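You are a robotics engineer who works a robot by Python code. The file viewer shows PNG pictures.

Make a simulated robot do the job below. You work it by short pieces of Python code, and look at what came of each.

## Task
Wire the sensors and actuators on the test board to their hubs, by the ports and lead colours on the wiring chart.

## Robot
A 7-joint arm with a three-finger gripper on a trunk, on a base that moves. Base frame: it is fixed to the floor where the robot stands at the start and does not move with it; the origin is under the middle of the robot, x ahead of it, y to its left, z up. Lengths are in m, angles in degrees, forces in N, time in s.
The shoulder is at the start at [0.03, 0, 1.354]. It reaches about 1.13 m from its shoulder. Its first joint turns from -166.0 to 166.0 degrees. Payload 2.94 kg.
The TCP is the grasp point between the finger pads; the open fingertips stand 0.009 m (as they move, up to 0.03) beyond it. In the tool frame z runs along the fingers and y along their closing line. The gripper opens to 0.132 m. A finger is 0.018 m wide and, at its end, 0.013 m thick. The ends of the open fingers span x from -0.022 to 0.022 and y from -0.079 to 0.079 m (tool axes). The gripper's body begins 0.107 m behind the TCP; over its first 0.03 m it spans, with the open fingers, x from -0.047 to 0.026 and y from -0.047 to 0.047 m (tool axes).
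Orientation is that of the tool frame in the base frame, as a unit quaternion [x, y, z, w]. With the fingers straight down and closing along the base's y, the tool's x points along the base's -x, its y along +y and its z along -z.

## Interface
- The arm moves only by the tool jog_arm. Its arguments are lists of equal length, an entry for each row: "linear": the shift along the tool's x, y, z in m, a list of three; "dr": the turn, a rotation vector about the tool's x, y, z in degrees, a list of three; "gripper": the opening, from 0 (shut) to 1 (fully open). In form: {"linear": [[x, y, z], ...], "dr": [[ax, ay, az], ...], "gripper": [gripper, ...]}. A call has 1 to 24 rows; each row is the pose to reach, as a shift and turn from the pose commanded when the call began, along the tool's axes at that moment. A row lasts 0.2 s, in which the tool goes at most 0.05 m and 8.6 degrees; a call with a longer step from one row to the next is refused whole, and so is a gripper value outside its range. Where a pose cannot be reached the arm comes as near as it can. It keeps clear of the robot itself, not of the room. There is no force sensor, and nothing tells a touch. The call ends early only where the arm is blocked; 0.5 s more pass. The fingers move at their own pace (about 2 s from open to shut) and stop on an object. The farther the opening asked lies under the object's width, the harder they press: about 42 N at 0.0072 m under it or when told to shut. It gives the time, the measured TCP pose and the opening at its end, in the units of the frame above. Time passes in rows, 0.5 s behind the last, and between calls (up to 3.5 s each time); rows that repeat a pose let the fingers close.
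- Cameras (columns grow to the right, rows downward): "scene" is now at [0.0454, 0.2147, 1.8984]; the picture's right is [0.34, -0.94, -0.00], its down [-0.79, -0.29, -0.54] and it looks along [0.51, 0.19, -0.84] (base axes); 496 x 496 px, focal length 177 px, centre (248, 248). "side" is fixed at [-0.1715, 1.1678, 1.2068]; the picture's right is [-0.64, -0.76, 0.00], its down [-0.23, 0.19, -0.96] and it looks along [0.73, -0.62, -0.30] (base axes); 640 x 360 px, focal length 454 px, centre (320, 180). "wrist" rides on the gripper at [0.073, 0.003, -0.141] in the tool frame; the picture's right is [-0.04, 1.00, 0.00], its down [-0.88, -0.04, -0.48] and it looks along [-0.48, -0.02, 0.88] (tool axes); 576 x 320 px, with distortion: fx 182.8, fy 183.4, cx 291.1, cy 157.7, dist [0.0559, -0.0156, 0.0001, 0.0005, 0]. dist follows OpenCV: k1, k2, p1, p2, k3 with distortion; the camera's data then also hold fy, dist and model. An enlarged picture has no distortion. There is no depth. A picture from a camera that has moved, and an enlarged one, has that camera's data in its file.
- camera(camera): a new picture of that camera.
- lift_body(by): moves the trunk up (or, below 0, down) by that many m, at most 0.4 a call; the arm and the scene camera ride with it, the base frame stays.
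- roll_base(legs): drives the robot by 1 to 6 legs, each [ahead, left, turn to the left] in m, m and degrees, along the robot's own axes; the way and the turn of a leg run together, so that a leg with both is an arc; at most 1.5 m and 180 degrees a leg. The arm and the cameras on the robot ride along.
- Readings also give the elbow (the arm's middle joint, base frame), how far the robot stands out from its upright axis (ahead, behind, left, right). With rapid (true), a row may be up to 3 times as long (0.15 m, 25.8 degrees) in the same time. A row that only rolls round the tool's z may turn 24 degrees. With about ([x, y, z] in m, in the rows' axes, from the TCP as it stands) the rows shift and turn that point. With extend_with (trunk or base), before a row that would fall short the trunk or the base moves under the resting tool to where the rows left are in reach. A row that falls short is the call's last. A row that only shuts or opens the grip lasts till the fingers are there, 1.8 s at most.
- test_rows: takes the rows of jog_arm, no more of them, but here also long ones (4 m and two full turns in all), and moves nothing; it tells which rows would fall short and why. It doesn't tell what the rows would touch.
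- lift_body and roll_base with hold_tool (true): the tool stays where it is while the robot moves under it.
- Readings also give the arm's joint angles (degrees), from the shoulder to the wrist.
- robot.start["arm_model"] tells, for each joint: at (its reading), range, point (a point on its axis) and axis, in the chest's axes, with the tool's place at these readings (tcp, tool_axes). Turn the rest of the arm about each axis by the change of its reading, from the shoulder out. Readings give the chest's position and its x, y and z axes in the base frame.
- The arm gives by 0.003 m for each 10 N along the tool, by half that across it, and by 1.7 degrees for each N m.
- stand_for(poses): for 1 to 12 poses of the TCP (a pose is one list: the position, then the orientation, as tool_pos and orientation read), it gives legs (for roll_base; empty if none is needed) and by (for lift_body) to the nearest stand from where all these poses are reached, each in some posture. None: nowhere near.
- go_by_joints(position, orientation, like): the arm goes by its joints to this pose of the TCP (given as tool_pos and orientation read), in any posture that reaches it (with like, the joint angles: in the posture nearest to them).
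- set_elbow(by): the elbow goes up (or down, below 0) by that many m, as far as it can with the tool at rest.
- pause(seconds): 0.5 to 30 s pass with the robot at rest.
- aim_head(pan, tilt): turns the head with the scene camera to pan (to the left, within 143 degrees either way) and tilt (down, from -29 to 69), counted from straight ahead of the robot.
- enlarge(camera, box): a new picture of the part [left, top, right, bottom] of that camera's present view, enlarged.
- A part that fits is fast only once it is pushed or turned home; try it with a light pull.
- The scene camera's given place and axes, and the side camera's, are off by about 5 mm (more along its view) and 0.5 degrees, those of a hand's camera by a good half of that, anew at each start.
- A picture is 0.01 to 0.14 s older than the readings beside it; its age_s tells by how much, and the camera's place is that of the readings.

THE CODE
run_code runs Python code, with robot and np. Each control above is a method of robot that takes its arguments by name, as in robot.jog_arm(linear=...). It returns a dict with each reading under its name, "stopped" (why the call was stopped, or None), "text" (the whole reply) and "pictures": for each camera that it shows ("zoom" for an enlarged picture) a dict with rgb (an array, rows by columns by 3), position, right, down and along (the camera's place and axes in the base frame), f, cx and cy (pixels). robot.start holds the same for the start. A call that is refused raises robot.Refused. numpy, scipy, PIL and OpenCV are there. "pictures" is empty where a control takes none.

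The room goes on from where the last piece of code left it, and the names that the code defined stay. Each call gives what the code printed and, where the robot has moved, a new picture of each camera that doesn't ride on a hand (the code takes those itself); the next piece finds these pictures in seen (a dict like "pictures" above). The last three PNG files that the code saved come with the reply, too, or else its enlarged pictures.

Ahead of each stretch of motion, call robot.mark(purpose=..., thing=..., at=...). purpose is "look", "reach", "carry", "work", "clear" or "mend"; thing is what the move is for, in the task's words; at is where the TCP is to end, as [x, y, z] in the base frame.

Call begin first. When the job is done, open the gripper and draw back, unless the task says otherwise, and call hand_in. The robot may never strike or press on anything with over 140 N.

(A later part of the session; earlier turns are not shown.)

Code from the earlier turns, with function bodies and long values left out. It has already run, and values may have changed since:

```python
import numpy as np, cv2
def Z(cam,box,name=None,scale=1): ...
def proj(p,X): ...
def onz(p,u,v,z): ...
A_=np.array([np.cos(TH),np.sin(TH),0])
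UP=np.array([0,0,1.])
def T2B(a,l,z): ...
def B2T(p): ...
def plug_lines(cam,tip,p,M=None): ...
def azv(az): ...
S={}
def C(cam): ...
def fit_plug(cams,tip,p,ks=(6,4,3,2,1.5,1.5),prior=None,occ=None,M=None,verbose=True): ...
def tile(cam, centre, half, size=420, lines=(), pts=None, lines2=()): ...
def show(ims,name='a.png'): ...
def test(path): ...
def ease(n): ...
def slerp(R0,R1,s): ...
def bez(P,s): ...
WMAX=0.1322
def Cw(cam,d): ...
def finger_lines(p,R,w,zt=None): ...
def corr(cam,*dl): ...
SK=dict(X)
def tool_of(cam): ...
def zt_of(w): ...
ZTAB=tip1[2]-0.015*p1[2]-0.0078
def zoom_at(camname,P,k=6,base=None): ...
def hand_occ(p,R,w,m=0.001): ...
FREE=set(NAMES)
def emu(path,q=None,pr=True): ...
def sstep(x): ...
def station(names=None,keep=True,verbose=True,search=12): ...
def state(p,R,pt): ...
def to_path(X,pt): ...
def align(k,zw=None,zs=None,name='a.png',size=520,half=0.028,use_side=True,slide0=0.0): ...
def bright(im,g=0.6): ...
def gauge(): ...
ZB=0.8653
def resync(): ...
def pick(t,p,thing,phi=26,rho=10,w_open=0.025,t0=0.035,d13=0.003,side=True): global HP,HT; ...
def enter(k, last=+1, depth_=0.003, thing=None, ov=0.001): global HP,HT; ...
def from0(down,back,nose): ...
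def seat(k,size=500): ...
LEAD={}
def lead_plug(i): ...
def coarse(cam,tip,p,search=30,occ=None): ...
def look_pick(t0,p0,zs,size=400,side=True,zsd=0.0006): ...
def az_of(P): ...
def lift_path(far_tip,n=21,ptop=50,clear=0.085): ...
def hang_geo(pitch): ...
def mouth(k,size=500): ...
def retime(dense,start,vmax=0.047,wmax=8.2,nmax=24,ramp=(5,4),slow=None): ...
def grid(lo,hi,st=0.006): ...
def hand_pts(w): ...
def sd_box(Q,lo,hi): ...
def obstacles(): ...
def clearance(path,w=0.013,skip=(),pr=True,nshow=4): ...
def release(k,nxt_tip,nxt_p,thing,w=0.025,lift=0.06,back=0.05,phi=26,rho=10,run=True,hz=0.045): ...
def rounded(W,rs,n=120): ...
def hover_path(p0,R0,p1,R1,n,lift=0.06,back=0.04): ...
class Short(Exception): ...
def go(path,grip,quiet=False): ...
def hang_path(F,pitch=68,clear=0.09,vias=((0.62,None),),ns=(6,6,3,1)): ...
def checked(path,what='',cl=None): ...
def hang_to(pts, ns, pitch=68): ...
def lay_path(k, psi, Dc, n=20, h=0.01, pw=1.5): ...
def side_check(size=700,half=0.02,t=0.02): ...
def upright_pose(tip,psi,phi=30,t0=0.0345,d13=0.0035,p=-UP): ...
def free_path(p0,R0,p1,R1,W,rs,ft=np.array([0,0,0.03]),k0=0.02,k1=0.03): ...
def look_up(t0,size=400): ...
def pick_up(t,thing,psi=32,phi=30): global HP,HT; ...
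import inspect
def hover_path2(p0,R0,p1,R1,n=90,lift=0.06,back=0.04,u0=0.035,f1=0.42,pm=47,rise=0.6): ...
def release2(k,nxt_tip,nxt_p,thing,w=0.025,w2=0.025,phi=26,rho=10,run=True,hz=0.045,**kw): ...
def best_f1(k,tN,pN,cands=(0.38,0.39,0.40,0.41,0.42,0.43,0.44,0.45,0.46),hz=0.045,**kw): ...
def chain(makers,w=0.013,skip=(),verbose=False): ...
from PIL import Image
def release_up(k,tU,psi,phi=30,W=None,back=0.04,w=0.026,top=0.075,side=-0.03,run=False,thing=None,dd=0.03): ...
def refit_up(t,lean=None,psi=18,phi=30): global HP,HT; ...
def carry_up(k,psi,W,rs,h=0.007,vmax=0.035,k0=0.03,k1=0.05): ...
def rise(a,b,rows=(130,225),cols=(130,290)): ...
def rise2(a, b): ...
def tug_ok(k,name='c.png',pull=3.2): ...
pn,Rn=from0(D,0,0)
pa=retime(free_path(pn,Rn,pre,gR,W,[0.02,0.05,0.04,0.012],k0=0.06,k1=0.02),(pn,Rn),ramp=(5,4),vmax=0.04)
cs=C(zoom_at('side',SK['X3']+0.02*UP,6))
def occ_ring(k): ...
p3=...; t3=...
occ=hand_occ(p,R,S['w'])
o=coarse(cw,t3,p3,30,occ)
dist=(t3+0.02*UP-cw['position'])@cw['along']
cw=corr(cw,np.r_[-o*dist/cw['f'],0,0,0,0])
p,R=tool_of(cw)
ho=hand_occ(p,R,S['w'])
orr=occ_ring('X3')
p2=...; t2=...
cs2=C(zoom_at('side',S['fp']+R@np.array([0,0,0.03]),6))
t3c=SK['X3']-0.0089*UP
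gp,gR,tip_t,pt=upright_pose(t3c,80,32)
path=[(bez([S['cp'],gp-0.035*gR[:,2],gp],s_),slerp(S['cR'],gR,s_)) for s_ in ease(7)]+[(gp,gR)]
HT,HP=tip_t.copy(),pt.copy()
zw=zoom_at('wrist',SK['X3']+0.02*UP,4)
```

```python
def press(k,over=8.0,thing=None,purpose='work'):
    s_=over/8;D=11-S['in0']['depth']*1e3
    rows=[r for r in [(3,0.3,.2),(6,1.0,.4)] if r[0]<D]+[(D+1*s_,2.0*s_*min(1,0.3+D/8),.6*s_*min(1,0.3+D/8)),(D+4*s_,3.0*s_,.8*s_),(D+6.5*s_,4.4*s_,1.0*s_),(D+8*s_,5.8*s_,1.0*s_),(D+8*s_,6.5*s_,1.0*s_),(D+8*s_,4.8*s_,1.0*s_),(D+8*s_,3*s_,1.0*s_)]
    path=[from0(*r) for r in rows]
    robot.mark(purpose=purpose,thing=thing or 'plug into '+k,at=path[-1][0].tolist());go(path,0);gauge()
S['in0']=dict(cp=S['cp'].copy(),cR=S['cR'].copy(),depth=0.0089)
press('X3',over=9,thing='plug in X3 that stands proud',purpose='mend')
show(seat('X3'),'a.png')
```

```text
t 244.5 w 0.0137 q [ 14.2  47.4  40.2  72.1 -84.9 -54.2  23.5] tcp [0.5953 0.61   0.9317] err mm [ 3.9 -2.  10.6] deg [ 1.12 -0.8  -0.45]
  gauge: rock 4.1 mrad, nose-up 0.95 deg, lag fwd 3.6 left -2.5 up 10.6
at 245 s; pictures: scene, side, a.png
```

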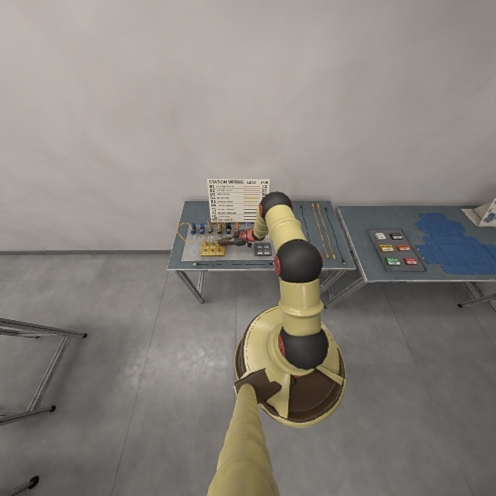

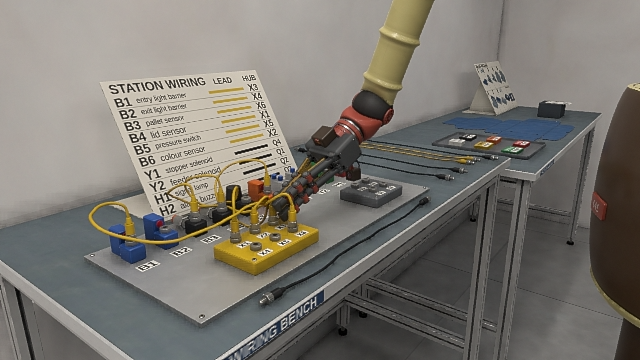

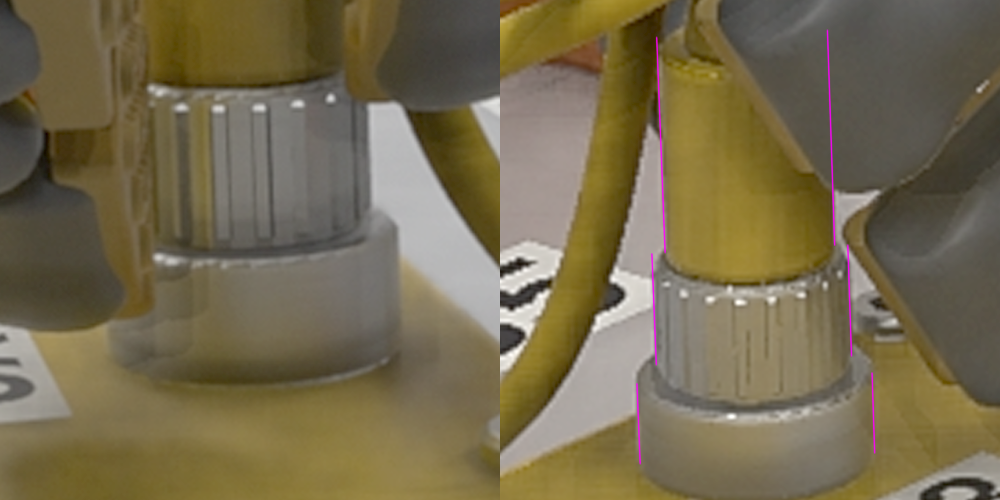

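```python
print(tug_ok('X3',pull=2.8))
```

```text
t 245.5 w 0.0137 q [ 14.4  47.2  40.   72.4 -85.5 -54.4  23.8] tcp [0.5943 0.6095 0.9315] err mm [-0.5 -2.2 -0.8] deg [-0.13  0.24 -0.01]
  gauge: rock 6.2 mrad, nose-up -0.25 deg, lag fwd -0.8 left -2.1 up -0.8
rose: reading -0.2 mm, picture 0.0 mm
True
at 245 s; pictures: scene, side, c.png
```

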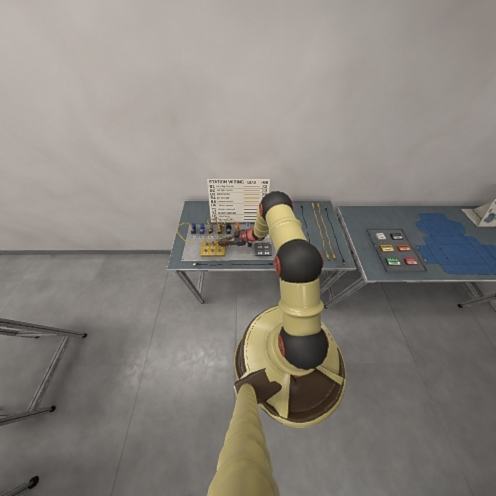

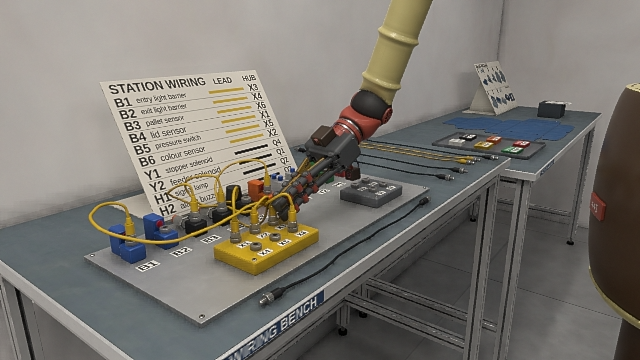

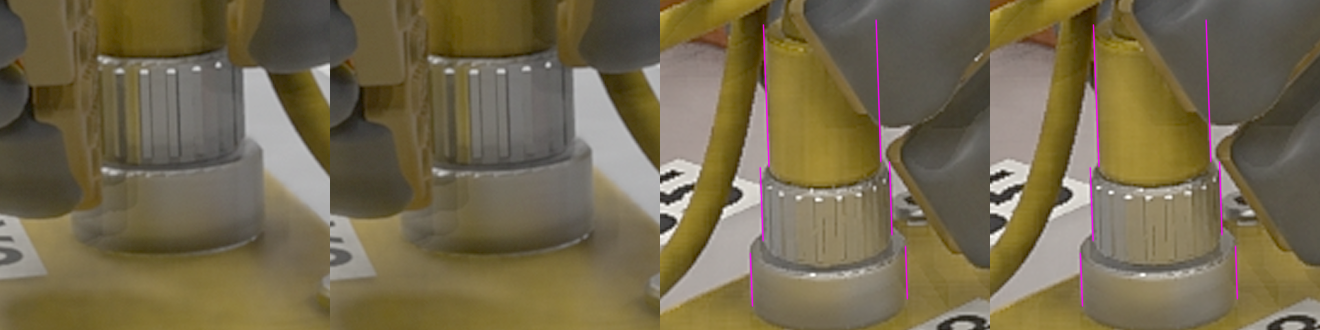

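```python
tN,pN=lead_plug(7)
f1=best_f1('X3',tN,pN,lift=0.095,back=0.04)
thing='yellow lead for B5'
release2('X3',tN,pN,thing,w=0.021,lift=0.095,back=0.04,f1=f1)
tN,pN=look_pick(tN,pN,ZTAB,size=360)
def seats(ks,size=300,name='b.png'):
    out=[]
    for k in ks:
        c=C(zoom_at('side',SK[k]+0.01*UP,6));out.append(tile(c,SK[k]+0.006*UP,0.018,size,lines=side_model(c,k)))
    show(out,name)
def side_model(c,k): return plug_lines(c,SK[k]-0.011*UP,-UP)[2:6]
seats(['X1','X2','X3','X6'])
```

```text
lead 7 [ 0.4892 -0.0695  0.8653] [-1.     0.01   0.019]
[(np.float64(-14.116330535415255), 0.46, 25, np.float64(5.9)), (np.float64(-14.560683726225296), 0.45, 25, np.float64(5.4)), (np.float64(-15.162208871113187), 0.44, 25, np.float64(4.8))]
25 [0.044 8.152] every row is in reach
max dq [ 4. 11.  5. 11. 13. 13.  6.] min [ 14.  16.  11.  45. -85. -54. -32.] max [ 55.  71.  43. 112.   1.  81.  28.] end [ 55.  71.  11.  45.  -6.  81. -32.   0.] err 0.1
clear: fingers-hubX 7 mm @0; fingers-plugX6 7 mm @0; fingers-ringX6 13 mm @0; fingers-plugX2 28 mm @0
t 252.1 w 0.0248 q [ 54.9  66.4  19.8  40.7  -6.2  80.9 -31.9] tcp [ 0.5277 -0.0783  0.9375] err mm [-1.2 -3.7  1.3] deg [ 0.15 -0.13 -0.05]
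station H2 [-0.5  0.6  0.3] [-0.01 -0.02  0.02] max 0.01
  fit sd mm [0.04 0.06 0.09] deg [0.24 0.16] n/med [(122, 0.29), (122, 0.16)]
plug [ 0.4896 -0.0707  0.8651] az -179.6 up 1.1 surface 0.8570 moved [ 0.4 -1.2 -0.2] hand-cmd [-0.2 -3.  -0.8]
at 252 s; pictures: scene, side, a.png, b.png
```

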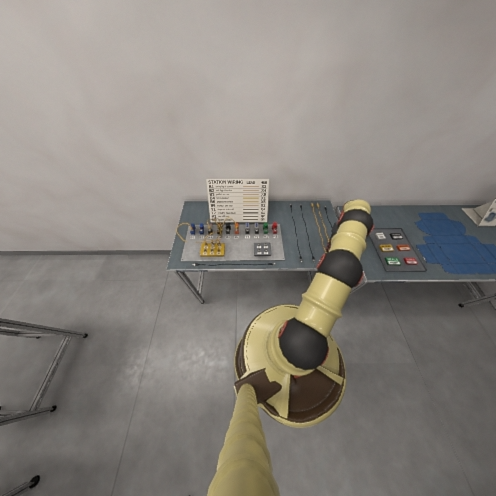

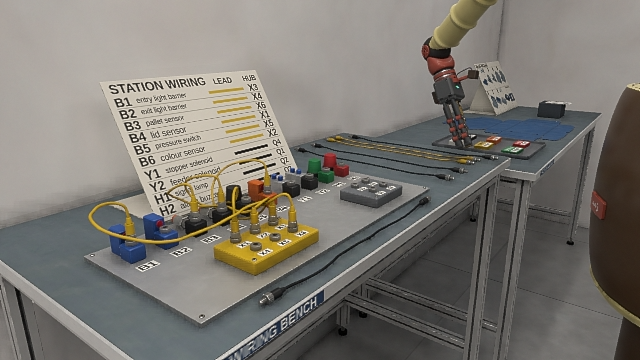

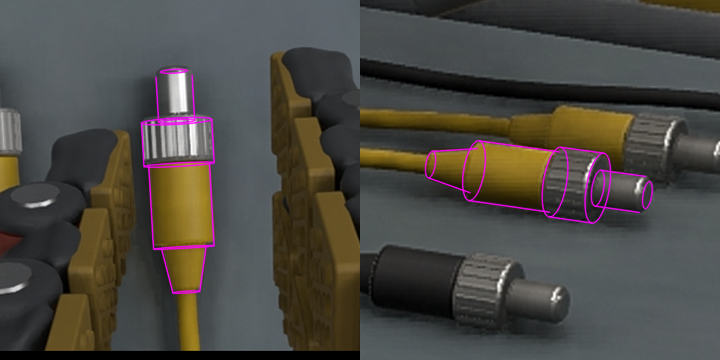

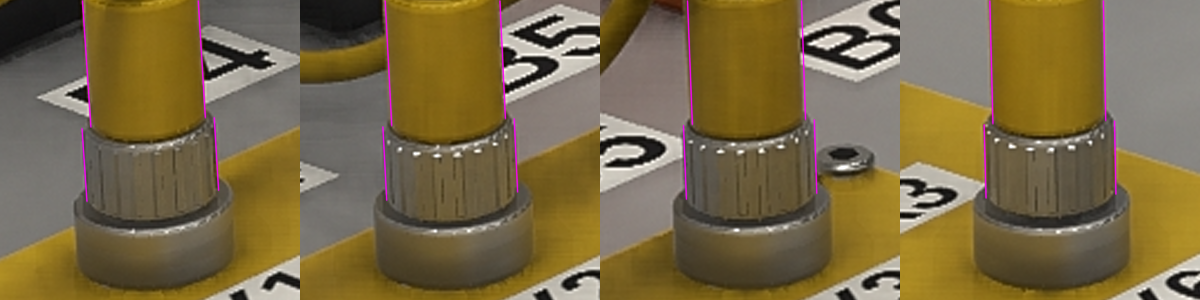

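```python
s=Z('scene',[180,205,280,275],'c.png',1.6)
pick(tN,pN,thing)
F=T2B(0.522,0.535,ZB)
mk=[lambda:lift_path(LEAD[7][1],23,clear=0.085),lambda:hang_path(F,vias=((0.675,0.11),),ns=(8,8,2,1)),lambda:lay_path('B5',30,[(0.62,0.565),(0.72,0.645)],n=21,h=0.010)]
P=chain(mk)
print(S['c'])
```

```text
t 255.1 w 0.0127 q [ 54.5  71.8  18.6  37.5  -6.4  80.1 -32.1] tcp [ 0.529  -0.0754  0.8956] err mm [-0.8 -0.3  4.7] deg [ 0.42  0.2  -0.35]
station  [0. 0. 0.] [0. 0. 0.] max 0.0
moved [-0.7  0.3  0.3] in hand [22.7 -1.5 44. ] [ 0.898 -0.038  0.438] plan [23.8  0.  41.7] [0.899 0.    0.438]
-- 23 [0.042 8.286]
max dq [1. 7. 4. 8. 1. 7. 4.] min [ 42.  35. -12.  18.  -7.  30. -32.] max [54. 75. 17. 65. -0. 80.  0.] end [ 42.  73. -12.  18.  -0.  61.   0.   4.] err 3.8
   min|J6| 29.8
clear: fingers-table 9 mm @0; body-table 109 mm @0; fingers-board 256 mm @0; body-board 280 mm @0
-- 24 [0.051 5.278]
max dq [ 5.  9.  5. 11.  0.  6.  0.] min [ -1. -14.  -8.  19.  -0.  34.   0.] max [ 42.  69.  25. 110.  -0.  60.   0.] end [ -1. -12.  25. 110.  -0.  34.   0.   0.] err 0.2
   min|J6| 34.2
clear: fingers-chart 1000 mm @0; body-chart 1000 mm @0; camera-chart 1000 mm @0; wrist-chart 1000 mm @0
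-- 21 [0.036 5.888]
max dq [ 1.  6.  2.  3.  4. 11.  4.] min [ -1. -11.  25.  83. -16. -51.  -1.] max [  6.  47.  38. 112.   1.  34.   6.] end [  6.  47.  37.  83. -16. -51.   6.   0.] err 0.8
   min|J6| 0.4
clear: fingers-devB5 14 mm @20; fingers-ringB5 19 mm @20; fingers-plugB6 19 mm @20; fingers-blkB5 26 mm @20
[-0.1015  0.2803  1.327 ]
at 255 s; pictures: scene, side, c.png, a.png
```

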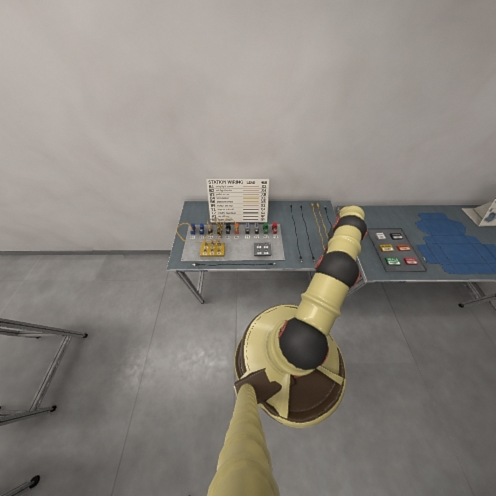

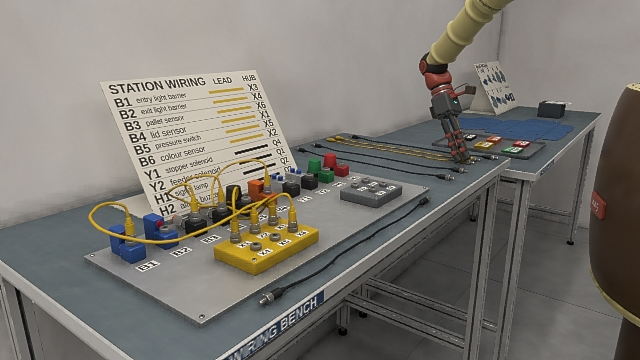

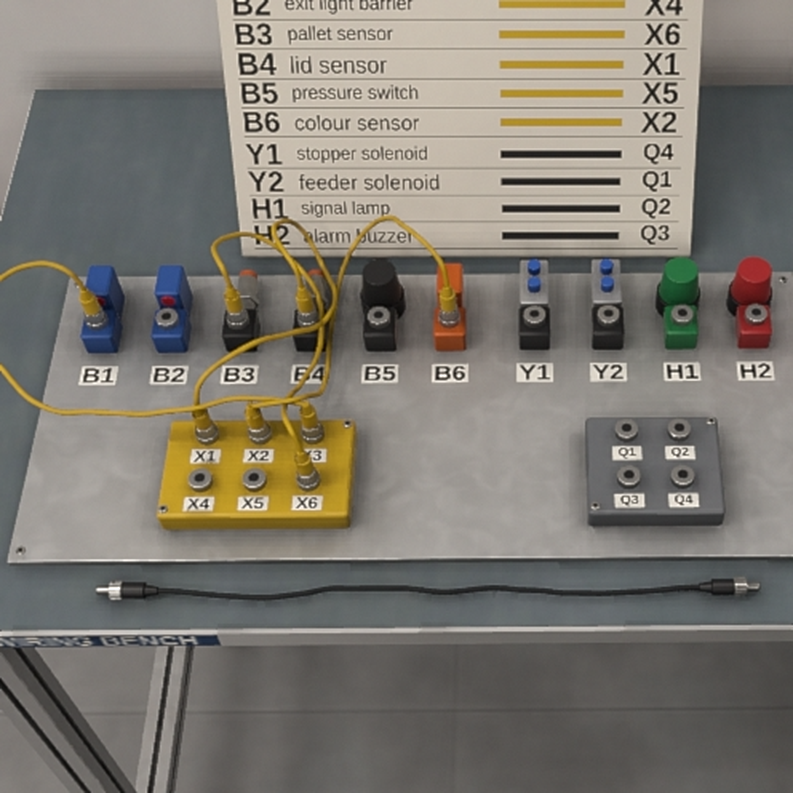

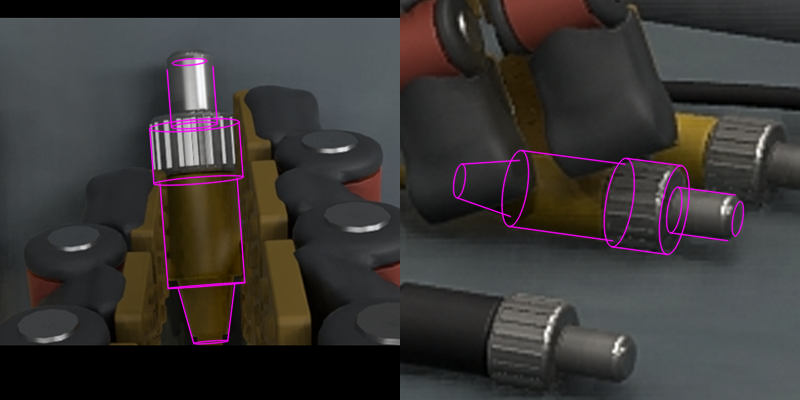

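```python
def refit_hand(sd=0.002,sp=0.012):
    global HT,HP
    cb=C(S['wpic']);p,R=tool_of(cb);cw=C(zoom_at('wrist',p+R@(HT-0.02*HP),6));p,R=tool_of(cw);t,pp=p+R@HT,R@HP;occ=hand_occ(p,R,S['w'],0.0007)
    t2,p2,_=fit_plug([cw],t,pp,occ=occ,ks=(10,7,5,3,2,1.5),prior=lambda a,q:np.r_[(R.T@(a-p)-HT)/np.array([sd,sd,0.001]),(R.T@q-HP)/sp],verbose=False)
    HT,HP=R.T@(t2-p),R.T@p2;print('in hand',(HT*1e3).round(1),HP.round(3));return tile(cw,t2-0.022*p2,0.03,400,lines=plug_lines(cw,t2,p2))
show([refit_hand()],'a.png')
def lift_path(far_tip,n=21,ptop=50,clear=0.085,short=0.0):
    x0=state(S['cp'],S['cR'],HT);P0=x0[:3];Fp=far_tip-0.025*A_;off,drop=hang_geo(ptop);Pl=np.r_[(Fp-(off+short)*az_of(Fp))[:2],ZTAB+0.393+drop-hang_geo(50)[1]];Pt=Pl+clear*UP
    dd=np.r_[(Pl-P0)[:2],0];pts=[bez([P0,P0+0.2*UP+0.02*dd,Pl-0.5*dd-0.035*UP,Pl-0.06*dd-0.03*UP],s_) for s_ in np.linspace(0,1,40)]
    pts+=[bez([pts[-1],Pl-0.025*UP,Pl+0.02*UP,Pt],s_) for s_ in np.linspace(0,1,14)[1:]];pts=np.array(pts)
    L=np.r_[0,np.cumsum(np.linalg.norm(np.diff(pts,axis=0),axis=1)*np.r_[np.ones(33),np.linspace(1,1.9,len(pts)-34)])];L/=L[-1]
    t=np.arange(1,n+1)/n;u=0.55*ease(n)+0.45*t;u[0]*=0.5;X=[]
    for s_ in u:
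        P=np.array([np.interp(s_,L,pts[:,i]) for i in range(3)]);k=sstep((s_-0.02)/(0.7+(50-ptop)*0.012));X.append(np.r_[P,x0[3]+(ptop-x0[3])*k,x0[4]*(1-sstep((s_-0.02)/0.35)),x0[5]*(1-k)])
    return to_path(X,HT)
print([np.round(hang_geo(x),3) for x in (30,40,50,68)])
def best_lay(prev,k,psi,Dc,ns=(19,20,21,22,23),**kw):
    sv=(S['cp'].copy(),S['cR'].copy(),np.array(S['q']).copy());res=[]
    for pa in prev:
        o=emu(pa,pr=False);S['cp'],S['cR']=pa[-1][0].copy(),pa[-1][1].copy();S['q']=o[-1,:7]
    for n in ns:
        pa=lay_path(k,psi,Dc,n=n,**kw);o=emu(pa,pr=False);res.append((np.abs(o[:,5]).min().round(1),n,pa))
    S['cp'],S['cR'],S['q']=sv;res.sort(key=lambda x:-x[0]);print([(r[0],r[1]) for r in res]);return res[0][2]
mk=[lambda:lift_path(LEAD[7][1],24,ptop=40,clear=0.085),lambda:hang_path(F,vias=((0.69,0.12),),ns=(8,8,2,1))]
P=chain(mk);lay=best_lay(P,'B5',30,[(0.62,0.565),(0.72,0.645)],h=0.010)
print(test(P[0]))
```

```text
in hand [22.9 -1.7 45.7] [ 0.908 -0.038  0.417]
[array([0.05 , 0.381]), array([0.059, 0.386]), array([0.066, 0.393]), array([0.077, 0.408])]
-- 24 [0.04  7.748]
max dq [1. 4. 2. 4. 1. 7. 3.] min [ 42.  38.   5.  42.  -7.  22. -32.] max [54. 75. 15. 60. -0. 81.  0.] end [42. 51.  5. 42. -0. 32.  0.  0.] err 0.0
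   min|J6| 21.6
clear: fingers-table 8 mm @0; body-table 109 mm @0; fingers-board 256 mm @0; body-board 280 mm @0
-- 24 [0.051 5.138]
max dq [5. 6. 2. 5. 0. 3. 0.] min [ -1. -13.   5.  44.  -0.  32.   0.] max [ 42.  49.  25. 110.  -0.  48.   0.] end [ -1. -12.  25. 110.  -0.  34.   0.   0.] err 0.0
   min|J6| 32.2
clear: fingers-chart 1000 mm @0; body-chart 1000 mm @0; camera-chart 1000 mm @0; wrist-chart 1000 mm @0
[(np.float64(4.8), 20), (np.float64(4.6), 23), (np.float64(4.1), 19), (np.float64(1.8), 22), (np.float64(1.2), 21)]
every row is in reach
at 255 s; pictures: scene, side, a.png
```

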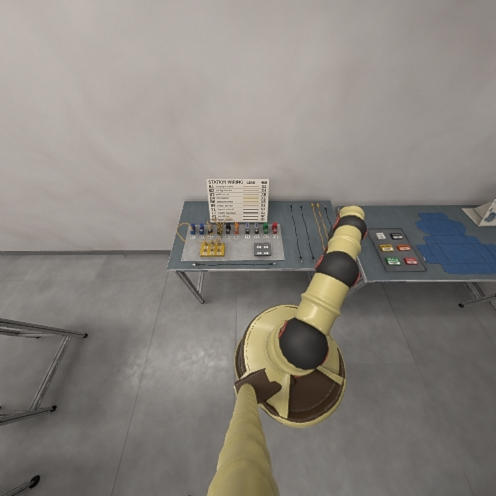

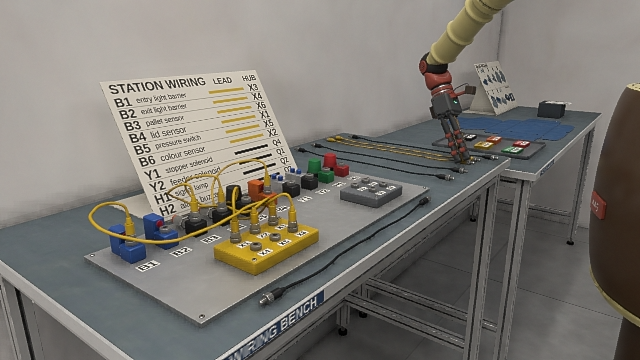

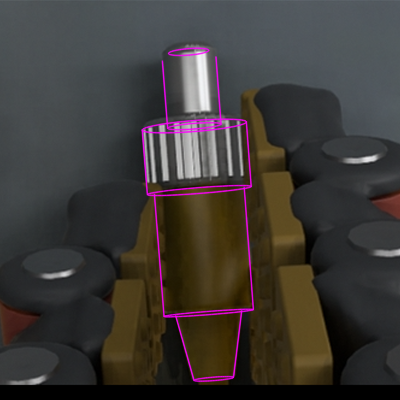

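```python
cs=C(zoom_at('side',tN-0.02*pN+0.005*UP,6));cb=C(S['wpic']);p,R=tool_of(cb)
ts,ps,_=fit_plug([cs],tN,pN,occ=hand_occ(p,R,S['w']),prior=lambda a,q:np.r_[(a-tN)/0.001,(q-pN)/0.02],verbose=False)
ph=ts-R@HT;print(B2T(ts).round(4),B2T(ps).round(3),B2T(R@HP).round(3),'hand',B2T(ph).round(4),'cmd',B2T(S['cp']).round(4))
nt=np.array([-HP[2],0,HP[0]]);print('axis inside corner by mm',((np.array([-0.009,0,zt_of(0.0145)])-HT)@nt*1e3).round(1),zt_of(0.0145))
ctr=ts-0.027*ps+0.004*UP
show([bright(tile(cs,ctr,0.03,640)),tile(cs,ctr,0.03,640,lines=plug_lines(cs,ts,ps),lines2=finger_lines(ph,R,S['w']))],'a.png')
```

```text
[ 0.4895 -0.0708  0.8652] [-1.    -0.017  0.021] [-0.998 -0.044  0.039] hand [ 0.5308 -0.0747  0.8951] cmd [ 0.5298 -0.0751  0.8909]
axis inside corner by mm -1.8 0.029040693796924172
at 255 s; pictures: a.png
```

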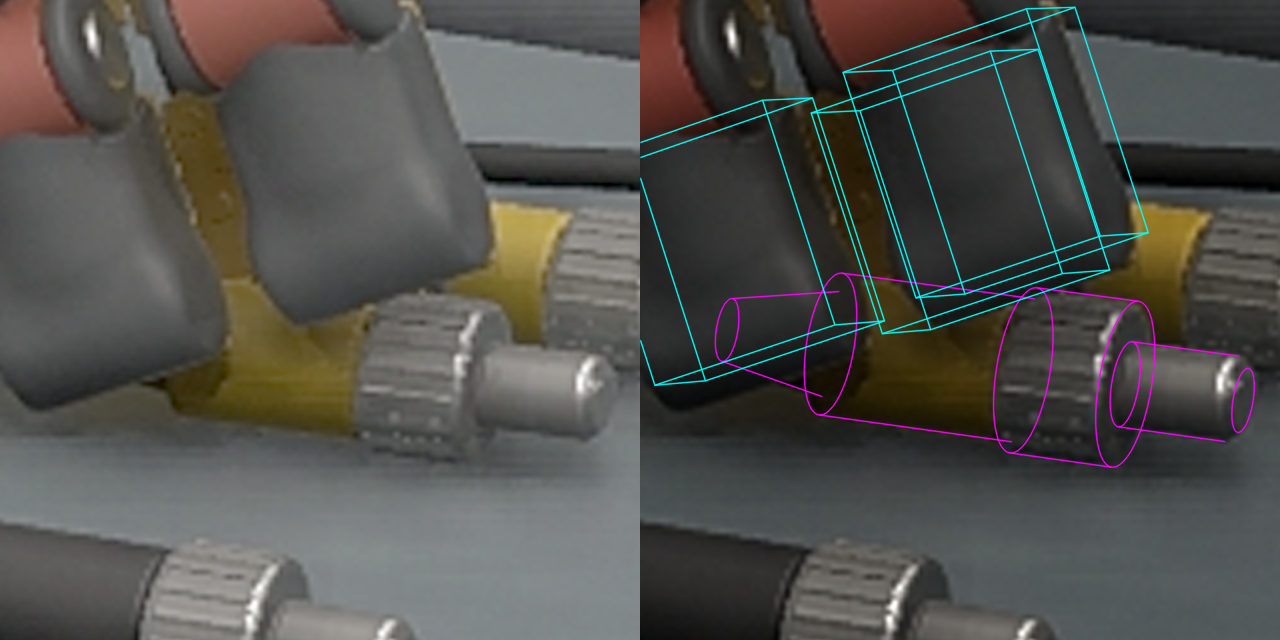

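```python
HT=np.array([0.0234,-0.0017,0.0440]);HP=np.array([0.902,-0.038,0.43]);HP/=np.linalg.norm(HP)
def maxstep(pa): return max(np.linalg.norm(a[0]-b[0]) for a,b in zip(pa,pa[1:]))
def fit_hang(prev,F,cands):
    sv=(S['cp'].copy(),S['cR'].copy());S['cp'],S['cR']=prev[-1];res=[]
    for via,ns in cands:
        pa=hang_path(F,vias=(via,),ns=ns);res.append((round(maxstep(pa),4),via,ns,pa))
    S['cp'],S['cR']=sv;res.sort(key=lambda x:x[0]);print([r[:3] for r in res[:4]]);return res[0][3]
lift=lift_path(LEAD[7][1],24,ptop=40,clear=0.085)
hang=fit_hang(lift,F,[((a_,l_),ns) for a_ in (0.67,0.69) for l_ in (0.10,0.12,0.14) for ns in ((8,8,2,1),(8,9,1,1),(7,9,2,1),(8,8,1,1))][:-1])
lay=best_lay([lift,hang],'B5',30,[(0.62,0.565),(0.72,0.645)],h=0.010)
P=chain([lambda:lift,lambda:hang,lambda:lay]);assert maxstep(hang)<0.0495 and len(hang)<=24
checked(lift,'lift')
robot.mark(purpose='carry',thing=thing,at=lay[-1][0].tolist())
go(lift,0);go(hang,0);go(lay,0)
align('B5',size=500,half=0.026,slide0=-0.002)
a=Z('side',[170,130,370,243],'b.png',1.6)
```

```text
[(np.float64(0.045), (0.69, 0.12), (8, 9, 1, 1)), (np.float64(0.0455), (0.69, 0.14), (8, 9, 1, 1)), (np.float64(0.046), (0.67, 0.1), (8, 9, 1, 1)), (np.float64(0.0465), (0.67, 0.12), (8, 9, 1, 1))]
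[(np.float64(5.0), 23), (np.float64(4.5), 19), (np.float64(4.1), 20), (np.float64(2.3), 22), (np.float64(0.7), 21)]
-- 24 [0.04  7.748]
max dq [1. 4. 2. 4. 1. 7. 3.] min [ 42.  39.   5.  42.  -7.  22. -32.] max [54. 75. 15. 60. -0. 81.  0.] end [42. 51.  5. 42. -0. 33.  0.  0.] err 0.0
   min|J6| 21.8
clear: fingers-table 8 mm @0; body-table 109 mm @0; fingers-board 256 mm @0; body-board 280 mm @0
-- 24 [0.045 4.649]
max dq [5. 6. 2. 5. 0. 3. 0.] min [ -1. -13.   5.  43.  -0.  32.   0.] max [ 42.  50.  25. 110.  -0.  48.   0.] end [ -1. -12.  25. 110.  -0.  34.   0.   0.] err 0.0
   min|J6| 32.4
clear: fingers-chart 1000 mm @0; body-chart 1000 mm @0; camera-chart 1000 mm @0; wrist-chart 1000 mm @0
-- 23 [0.033 5.427]
max dq [ 1.  5.  2.  3.  3. 10.  3.] min [ -1. -11.  25.  83. -15. -52.  -1.] max [  6.  47.  38. 112.   1.  34.   6.] end [  6.  47.  37.  83. -15. -52.   6.   0.] err 0.4
   min|J6| 5.0
clear: fingers-devB5 14 mm @22; fingers-ringB5 19 mm @22; fingers-plugB6 19 mm @22; fingers-blkB5 26 mm @22
lift 24 [0.04  7.748] every row is in reach
t 261.0 w 0.0127 q [42.4 44.9 14.9 36.9  0.1 32.9  0.1] tcp [ 0.9225 -0.0392  1.3774] err mm [-1.9  1.9  2.7] deg [ 0.22  0.11 -0.18]
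t 267.1 w 0.0127 q [ -1.1 -17.8  34.9 104.3  -0.5  36.5   0.3] tcp [0.4567 0.51   1.3135] err mm [1.1 1.5 2.2] deg [-0.37 -0.08 -0.2 ]
t 272.7 w 0.0127 q [  5.7  35.4  59.6  66.6 -16.5 -47.    7.7] tcp [0.6945 0.5756 0.9512] err mm [1.7 1.4 0.7] deg [-0.47 -0.   -0.09]
in hand [23.5 -1.4 44.2] [ 0.899 -0.036  0.437] shift [0.1 0.3 0.2] sock ok 0.92
side: slide -4.5 mm dz -0.4 score 5.03 (median 2.32), n 61
tip - socket (a,l,z) mm [-1.05  1.56  8.97] lean deg [ 0.4 -0.2] hand - cmd [-1.1  1.6 -0.7]
at 273 s; pictures: scene, side, a.png, b.png
```

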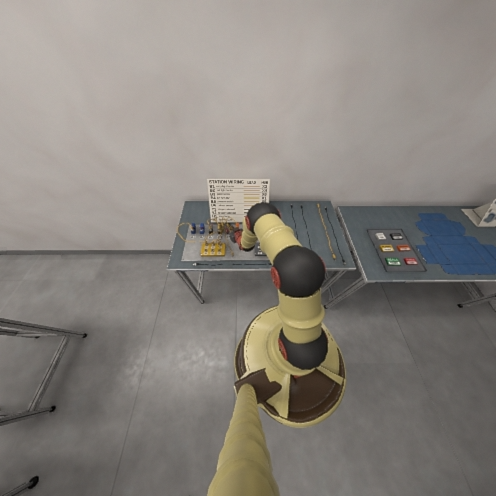

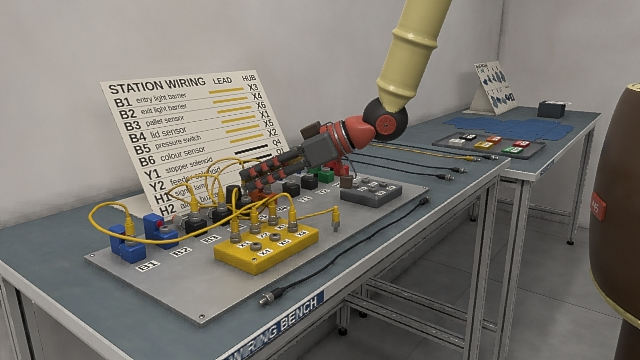

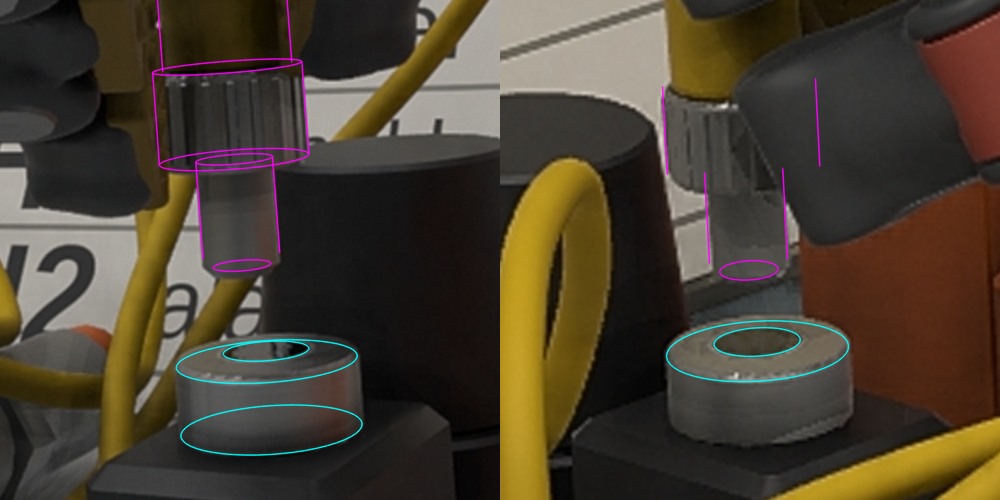

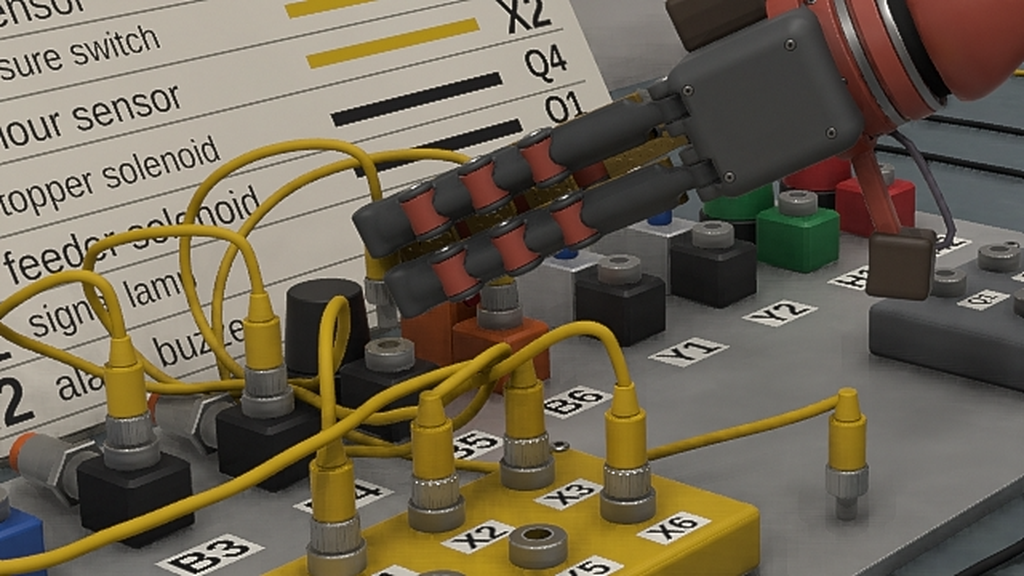

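```python
enter('B5',last=-1,thing="yellow lead's plug into B5")
show(mouth('B5'),'a.png')
```

```text
aim fwd 0.5 left -1.8 (asked -1.4)
t 274.1 w 0.0127 q [  5.9  37.   59.5  65.5 -16.6 -47.5   7.6] tcp [0.6951 0.5728 0.9411] err mm [ 1.4 -0.2  2.6] deg [-0.29 -0.17 -0.26]
  gauge: rock 5.3 mrad, nose-up 0.08 deg, lag fwd 1.3 left -0.6 up 2.6
at 274 s; pictures: scene, side, a.png
```

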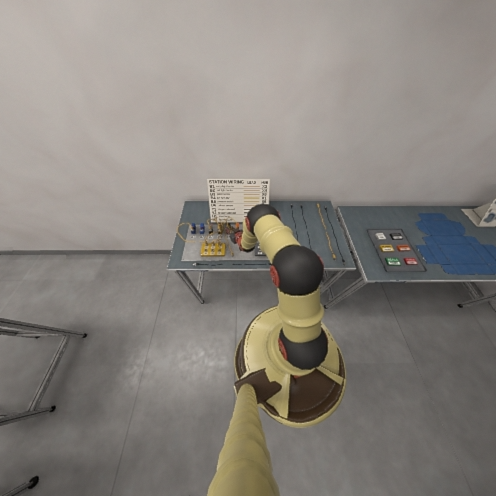

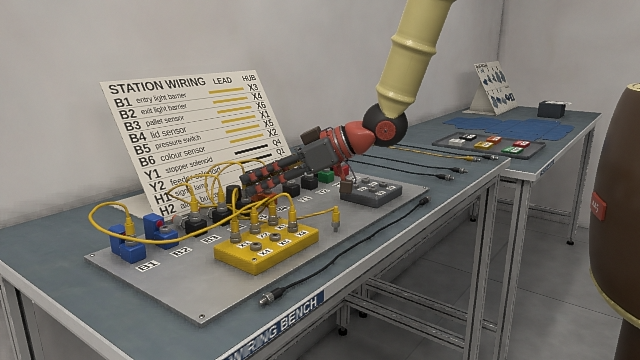

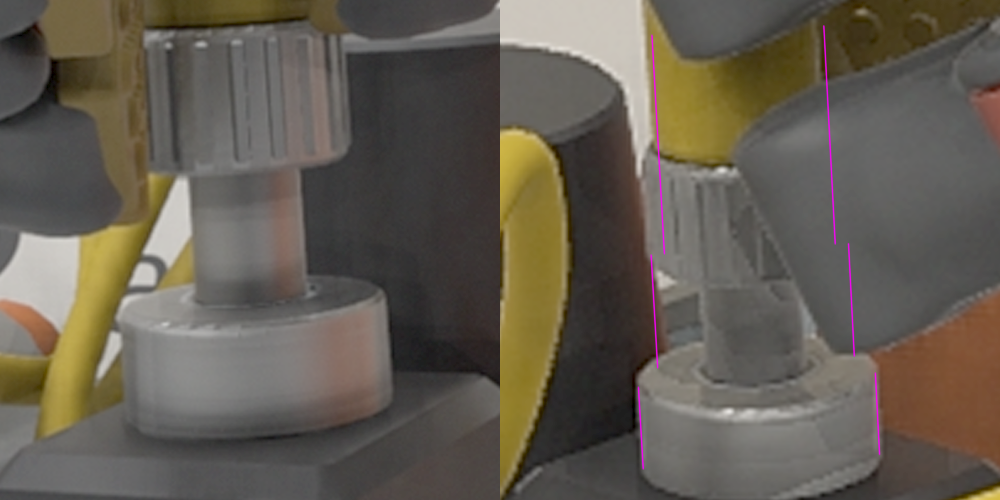

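```python
press('B5',over=9,thing="yellow lead's plug into B5")
show(seat('B5'),'a.png')
```

```text
t 276.4 w 0.0127 q [  5.8  38.8  59.4  64.3 -16.2 -47.9   7.2] tcp [0.6936 0.5729 0.9319] err mm [2.5 0.5 9.7] deg [ 0.1  -1.28 -0.26]
  gauge: rock 3.1 mrad, nose-up 1.26 deg, lag fwd 2.6 left -0.2 up 9.7
at 276 s; pictures: scene, side, a.png
```

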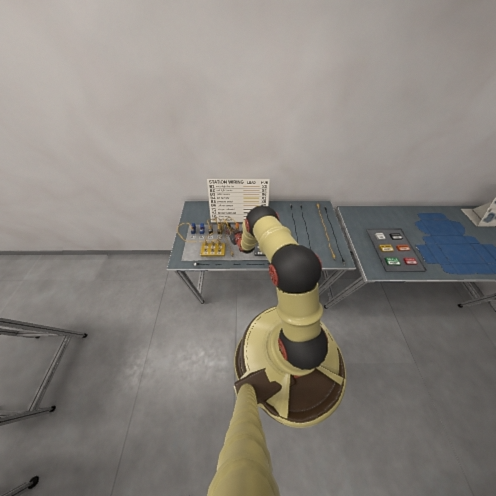

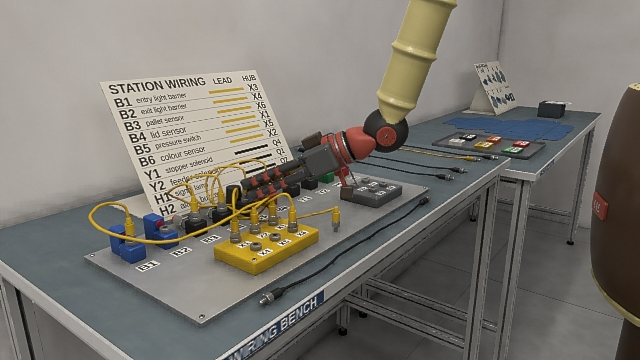

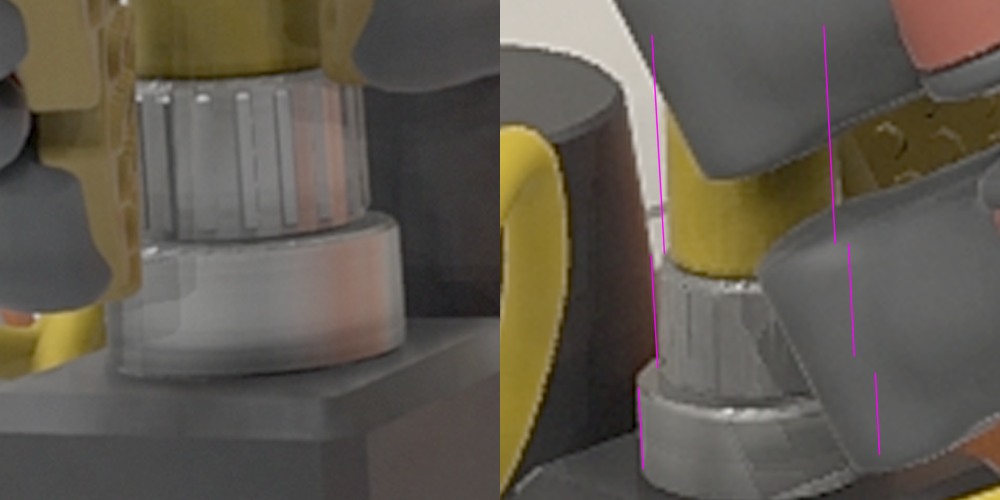

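```python
print(tug_ok('B5',pull=3.2))
def standing(uv,box=[280,180,387,240]):
    z=robot.enlarge(camera='side',box=box)['pictures']['zoom'];c=C(z);c0=C(seen['side']);t0=onz(c0,uv[0],uv[1],ZB)
    o=coarse(c,t0,-UP,20,None);t0=onz(c,*(proj(c,t0)+o),ZB)
    t,p,_=fit_plug([c],t0,-UP,prior=lambda t,q:np.r_[(t[2]-ZB)/0.0002,q[:2]/0.02],verbose=False);print('standing',B2T(t).round(4),B2T(p).round(3))
    show([tile(c,t+0.025*UP,0.04,400,lines=plug_lines(c,t,p))],'b.png');return t
tU=standing((335.5,231))
for psi in (20,15,10,5,0,-5):
    gp,gR,tip_t,pt=upright_pose(SK['X5']-0.011*UP,psi,30);print(psi,end=' ');clearance([(gp,gR)],0.021,skip=('ringX5',))
```

```text
t 277.4 w 0.0127 q [  5.8  38.   59.7  65.  -16.2 -48.    7.3] tcp [0.6937 0.5727 0.9312] err mm [-0.3 -0.4 -2.4] deg [-0.64  0.45 -0.32]
  gauge: rock 6.4 mrad, nose-up -0.61 deg, lag fwd -0.4 left -0.3 up -2.4
rose: reading -0.7 mm, picture 0.1 mm
True
standing [0.5251 0.55   0.8653] [ 0.022 -0.002 -1.   ]
20 clear: fingers-plugX6 2 mm @0; fingers-hubX 4 mm @0; fingers-ringX6 13 mm @0; fingers-ringX4 19 mm @0
15 clear: fingers-plugX6 4 mm @0; fingers-hubX 4 mm @0; fingers-ringX6 13 mm @0; fingers-ringX4 17 mm @0
10 clear: fingers-hubX 4 mm @0; fingers-plugX6 6 mm @0; fingers-ringX6 13 mm @0; fingers-ringX4 16 mm @0
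5 clear: fingers-hubX 4 mm @0; fingers-plugX6 9 mm @0; fingers-ringX6 13 mm @0; fingers-ringX4 14 mm @0
0 clear: fingers-hubX 4 mm @0; fingers-plugX6 12 mm @0; fingers-ringX4 13 mm @0; fingers-ringX6 14 mm @0
-5 clear: fingers-hubX 4 mm @0; fingers-ringX4 11 mm @0; fingers-plugX6 12 mm @0; fingers-ringX6 15 mm @0
at 278 s; pictures: scene, side, c.png, b.png
```

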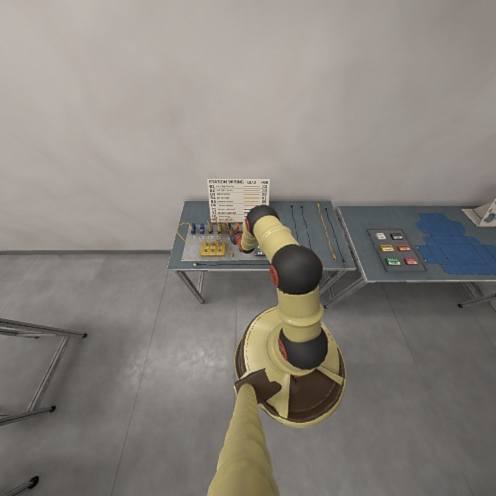

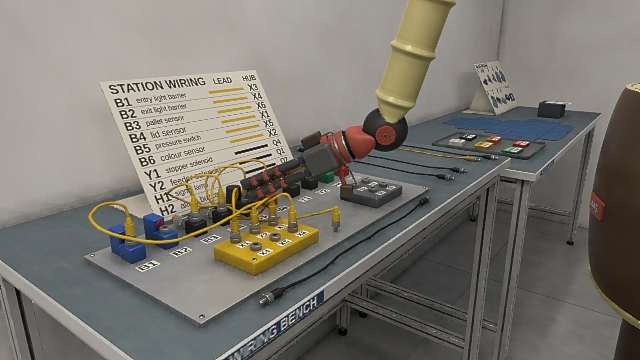

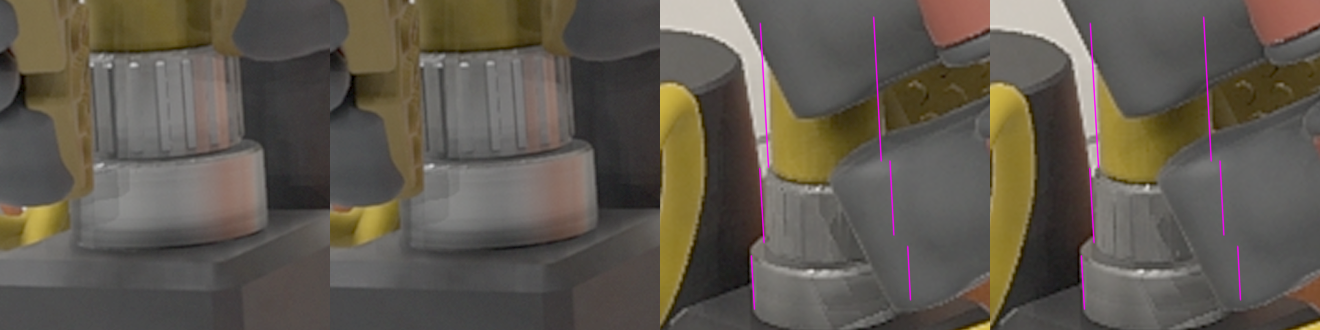

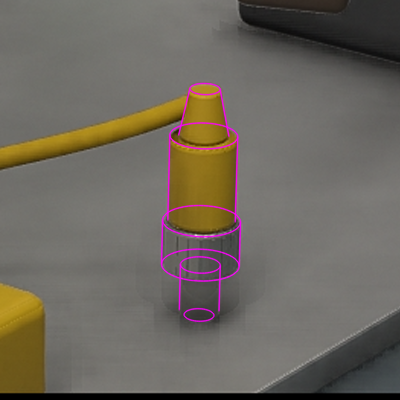

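```python
thing="free plug of B5's lead"
b=seat('B5',330);print('creep',rise2(S['seat0'][0],b[0]))
release_up('B5',tU,18,run=True,thing=thing,side=-0.03,top=0.085)
tU,pU=look_up(tU)
seats(['B5','B6'])
```

```text
creep 0.09696969696969697
13 [0.037 2.368] every row is in reach
max dq [4. 4. 2. 5. 5. 3. 1.] min [ -8.  28.  37.  81. -16. -74.   1.] max [  7.  50.  53. 112.  10. -53.   6.] end [ -7.  37.  52. 103.  10. -72.   3.   0.] err 0.0
clear: fingers-devB5 7 mm @0; fingers-plugB6 11 mm @1; fingers-ringB6 21 mm @0; fingers-board 23 mm @12
to standing plug mm [35. 36. 45. 57. 47. 35. 26. 31. 55. 49. 30. 19. 15.]
t 282.5 w 0.0265 q [ -7.3  20.3  75.6  87.8  10.9 -63.8   0.8] tcp [0.4759 0.5333 0.9224] err mm [ 0.4 -0.6  0.9] deg [-0.27  0.2  -0.01]
plug [0.525  0.5501 0.8653] [ 0.017  0.003 -1.   ] depth by size [ 2.5  0.7 -0.5] hand-cmd [-0.2 -1.5 -2.3]
at 283 s; pictures: scene, side, a.png, b.png
```

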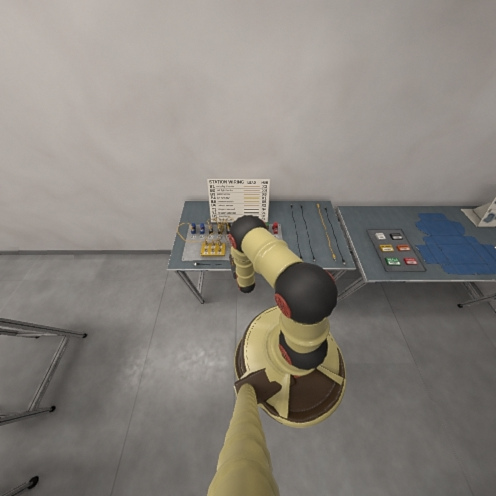

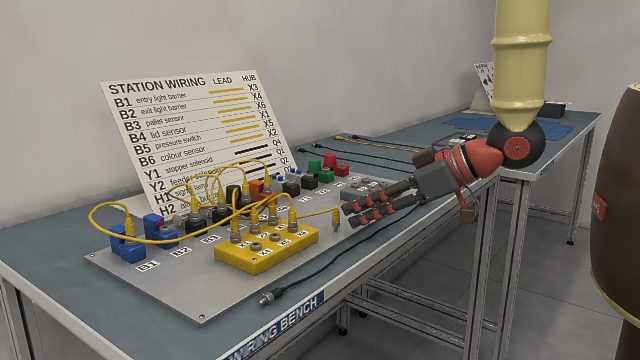

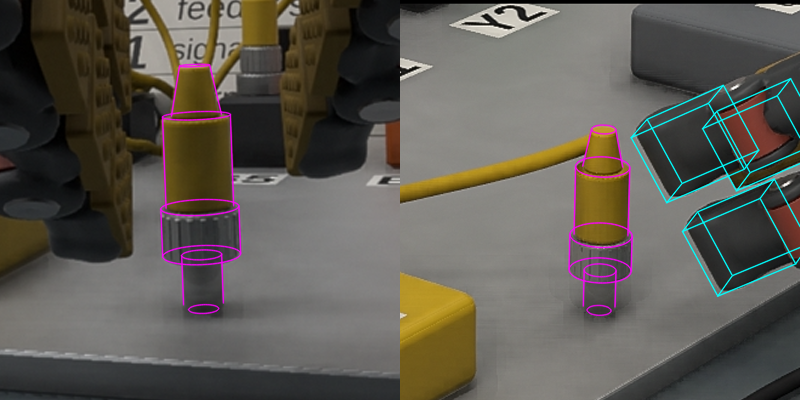

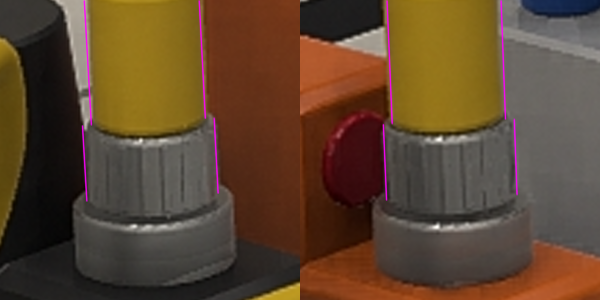

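```python
pick_up(tU+0.001*azv(18),thing,psi=18,phi=30)
refit_up(tU,lean=T2B(0.0,0.0,-1))
W=[T2B(0.528,0.556,0.98),T2B(0.535,0.69,0.99),SK['X5']+0.024*UP]
pa=carry_up('X5',8,W,[(0.06,0.05),(0.04,0.035),0.014],vmax=0.03)
P=chain([lambda:pa],verbose=True)
```

```text
t 285.0 w 0.0138 q [ -6.8  24.2  74.3  83.1  10.6 -62.1   0.6] tcp [0.5014 0.5447 0.9101] err mm [0.3 2.4 3.6] deg [ 0.08 -0.17 -0.  ]
in hand [23.5 -0.  43.6] [0.888 0.006 0.46 ] plan [22.6  0.  43.3] [0.866 0.    0.5  ]
side [-1.3 -0.1 -0. ] [ 0.004 -0.003 -1.   ] [-0.043 -0.007 -0.999]
in hand [23.6 -0.  43.9] [0.868 0.001 0.497] phi 29.8 world [-0.     0.001 -1.   ]
-- 15 [0.028 1.824]
max dq [4. 4. 1. 4. 7. 3. 3.] min [-26.  24.  42.  91.   9. -70.  -8.] max [ -6.  40.  50. 109.  44. -53.   2.] end [-25.  40.  42.  91.  41. -55.  -5.   0.] err 0.0
   min|J6| 52.7
clear: fingers-board 11 mm @0; fingers-plugX6 15 mm @14; fingers-ringX5 16 mm @14; fingers-table 19 mm @0
[0.526 0.551 0.867] [30.  9.  5.] [ -6.  40.  50. 100.   9. -70.   2.   0.]
[0.526 0.551 0.878] [30.  9.  5.] [ -6.  38.  50. 101.   9. -69.   2.   0.]
[0.527 0.552 0.897] [30.  9.  5.] [ -6.  35.  50. 103.  10. -68.   2.   0.]
[0.527 0.553 0.925] [30. 10.  6.] [ -7.  31.  49. 106.  11. -66.   1.   0.]
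[0.528 0.56  0.952] [31. 12.  7.] [ -8.  27.  48. 108.  14. -63.   1.   0.]
[0.529 0.576 0.974] [31. 17. 10.] [-12.  25.  47. 109.  19. -60.   0.   0.]
[0.53  0.602 0.983] [32. 22. 13.] [-16.  24.  45. 107.  26. -58.  -1.   0.]
[0.532 0.629 0.985] [34. 27. 17.] [-20.  26.  44. 105.  33. -56.  -3.   0.]
[0.533 0.657 0.987] [35. 31. 20.] [-24.  27.  43. 102.  39. -54.  -6.   0.]
[0.538 0.682 0.978] [37. 34. 22.] [-26.  30.  42.  98.  44. -53.  -8.   0.]
[0.545 0.685 0.952] [37. 34. 22.] [-26.  34.  42.  95.  44. -53.  -7.   0.]
[0.55  0.683 0.931] [36. 33. 22.] [-25.  37.  42.  93.  42. -54.  -6.   0.]
[0.552 0.682 0.916] [36. 33. 22.] [-25.  39.  42.  92.  42. -55.  -5.   0.]
[0.553 0.681 0.908] [36. 33. 22.] [-25.  40.  42.  91.  41. -55.  -5.   0.]
[0.553 0.681 0.905] [36. 33. 22.] [-25.  40.  42.  91.  41. -55.  -5.   0.]
at 285 s; pictures: scene, side, a.png
```

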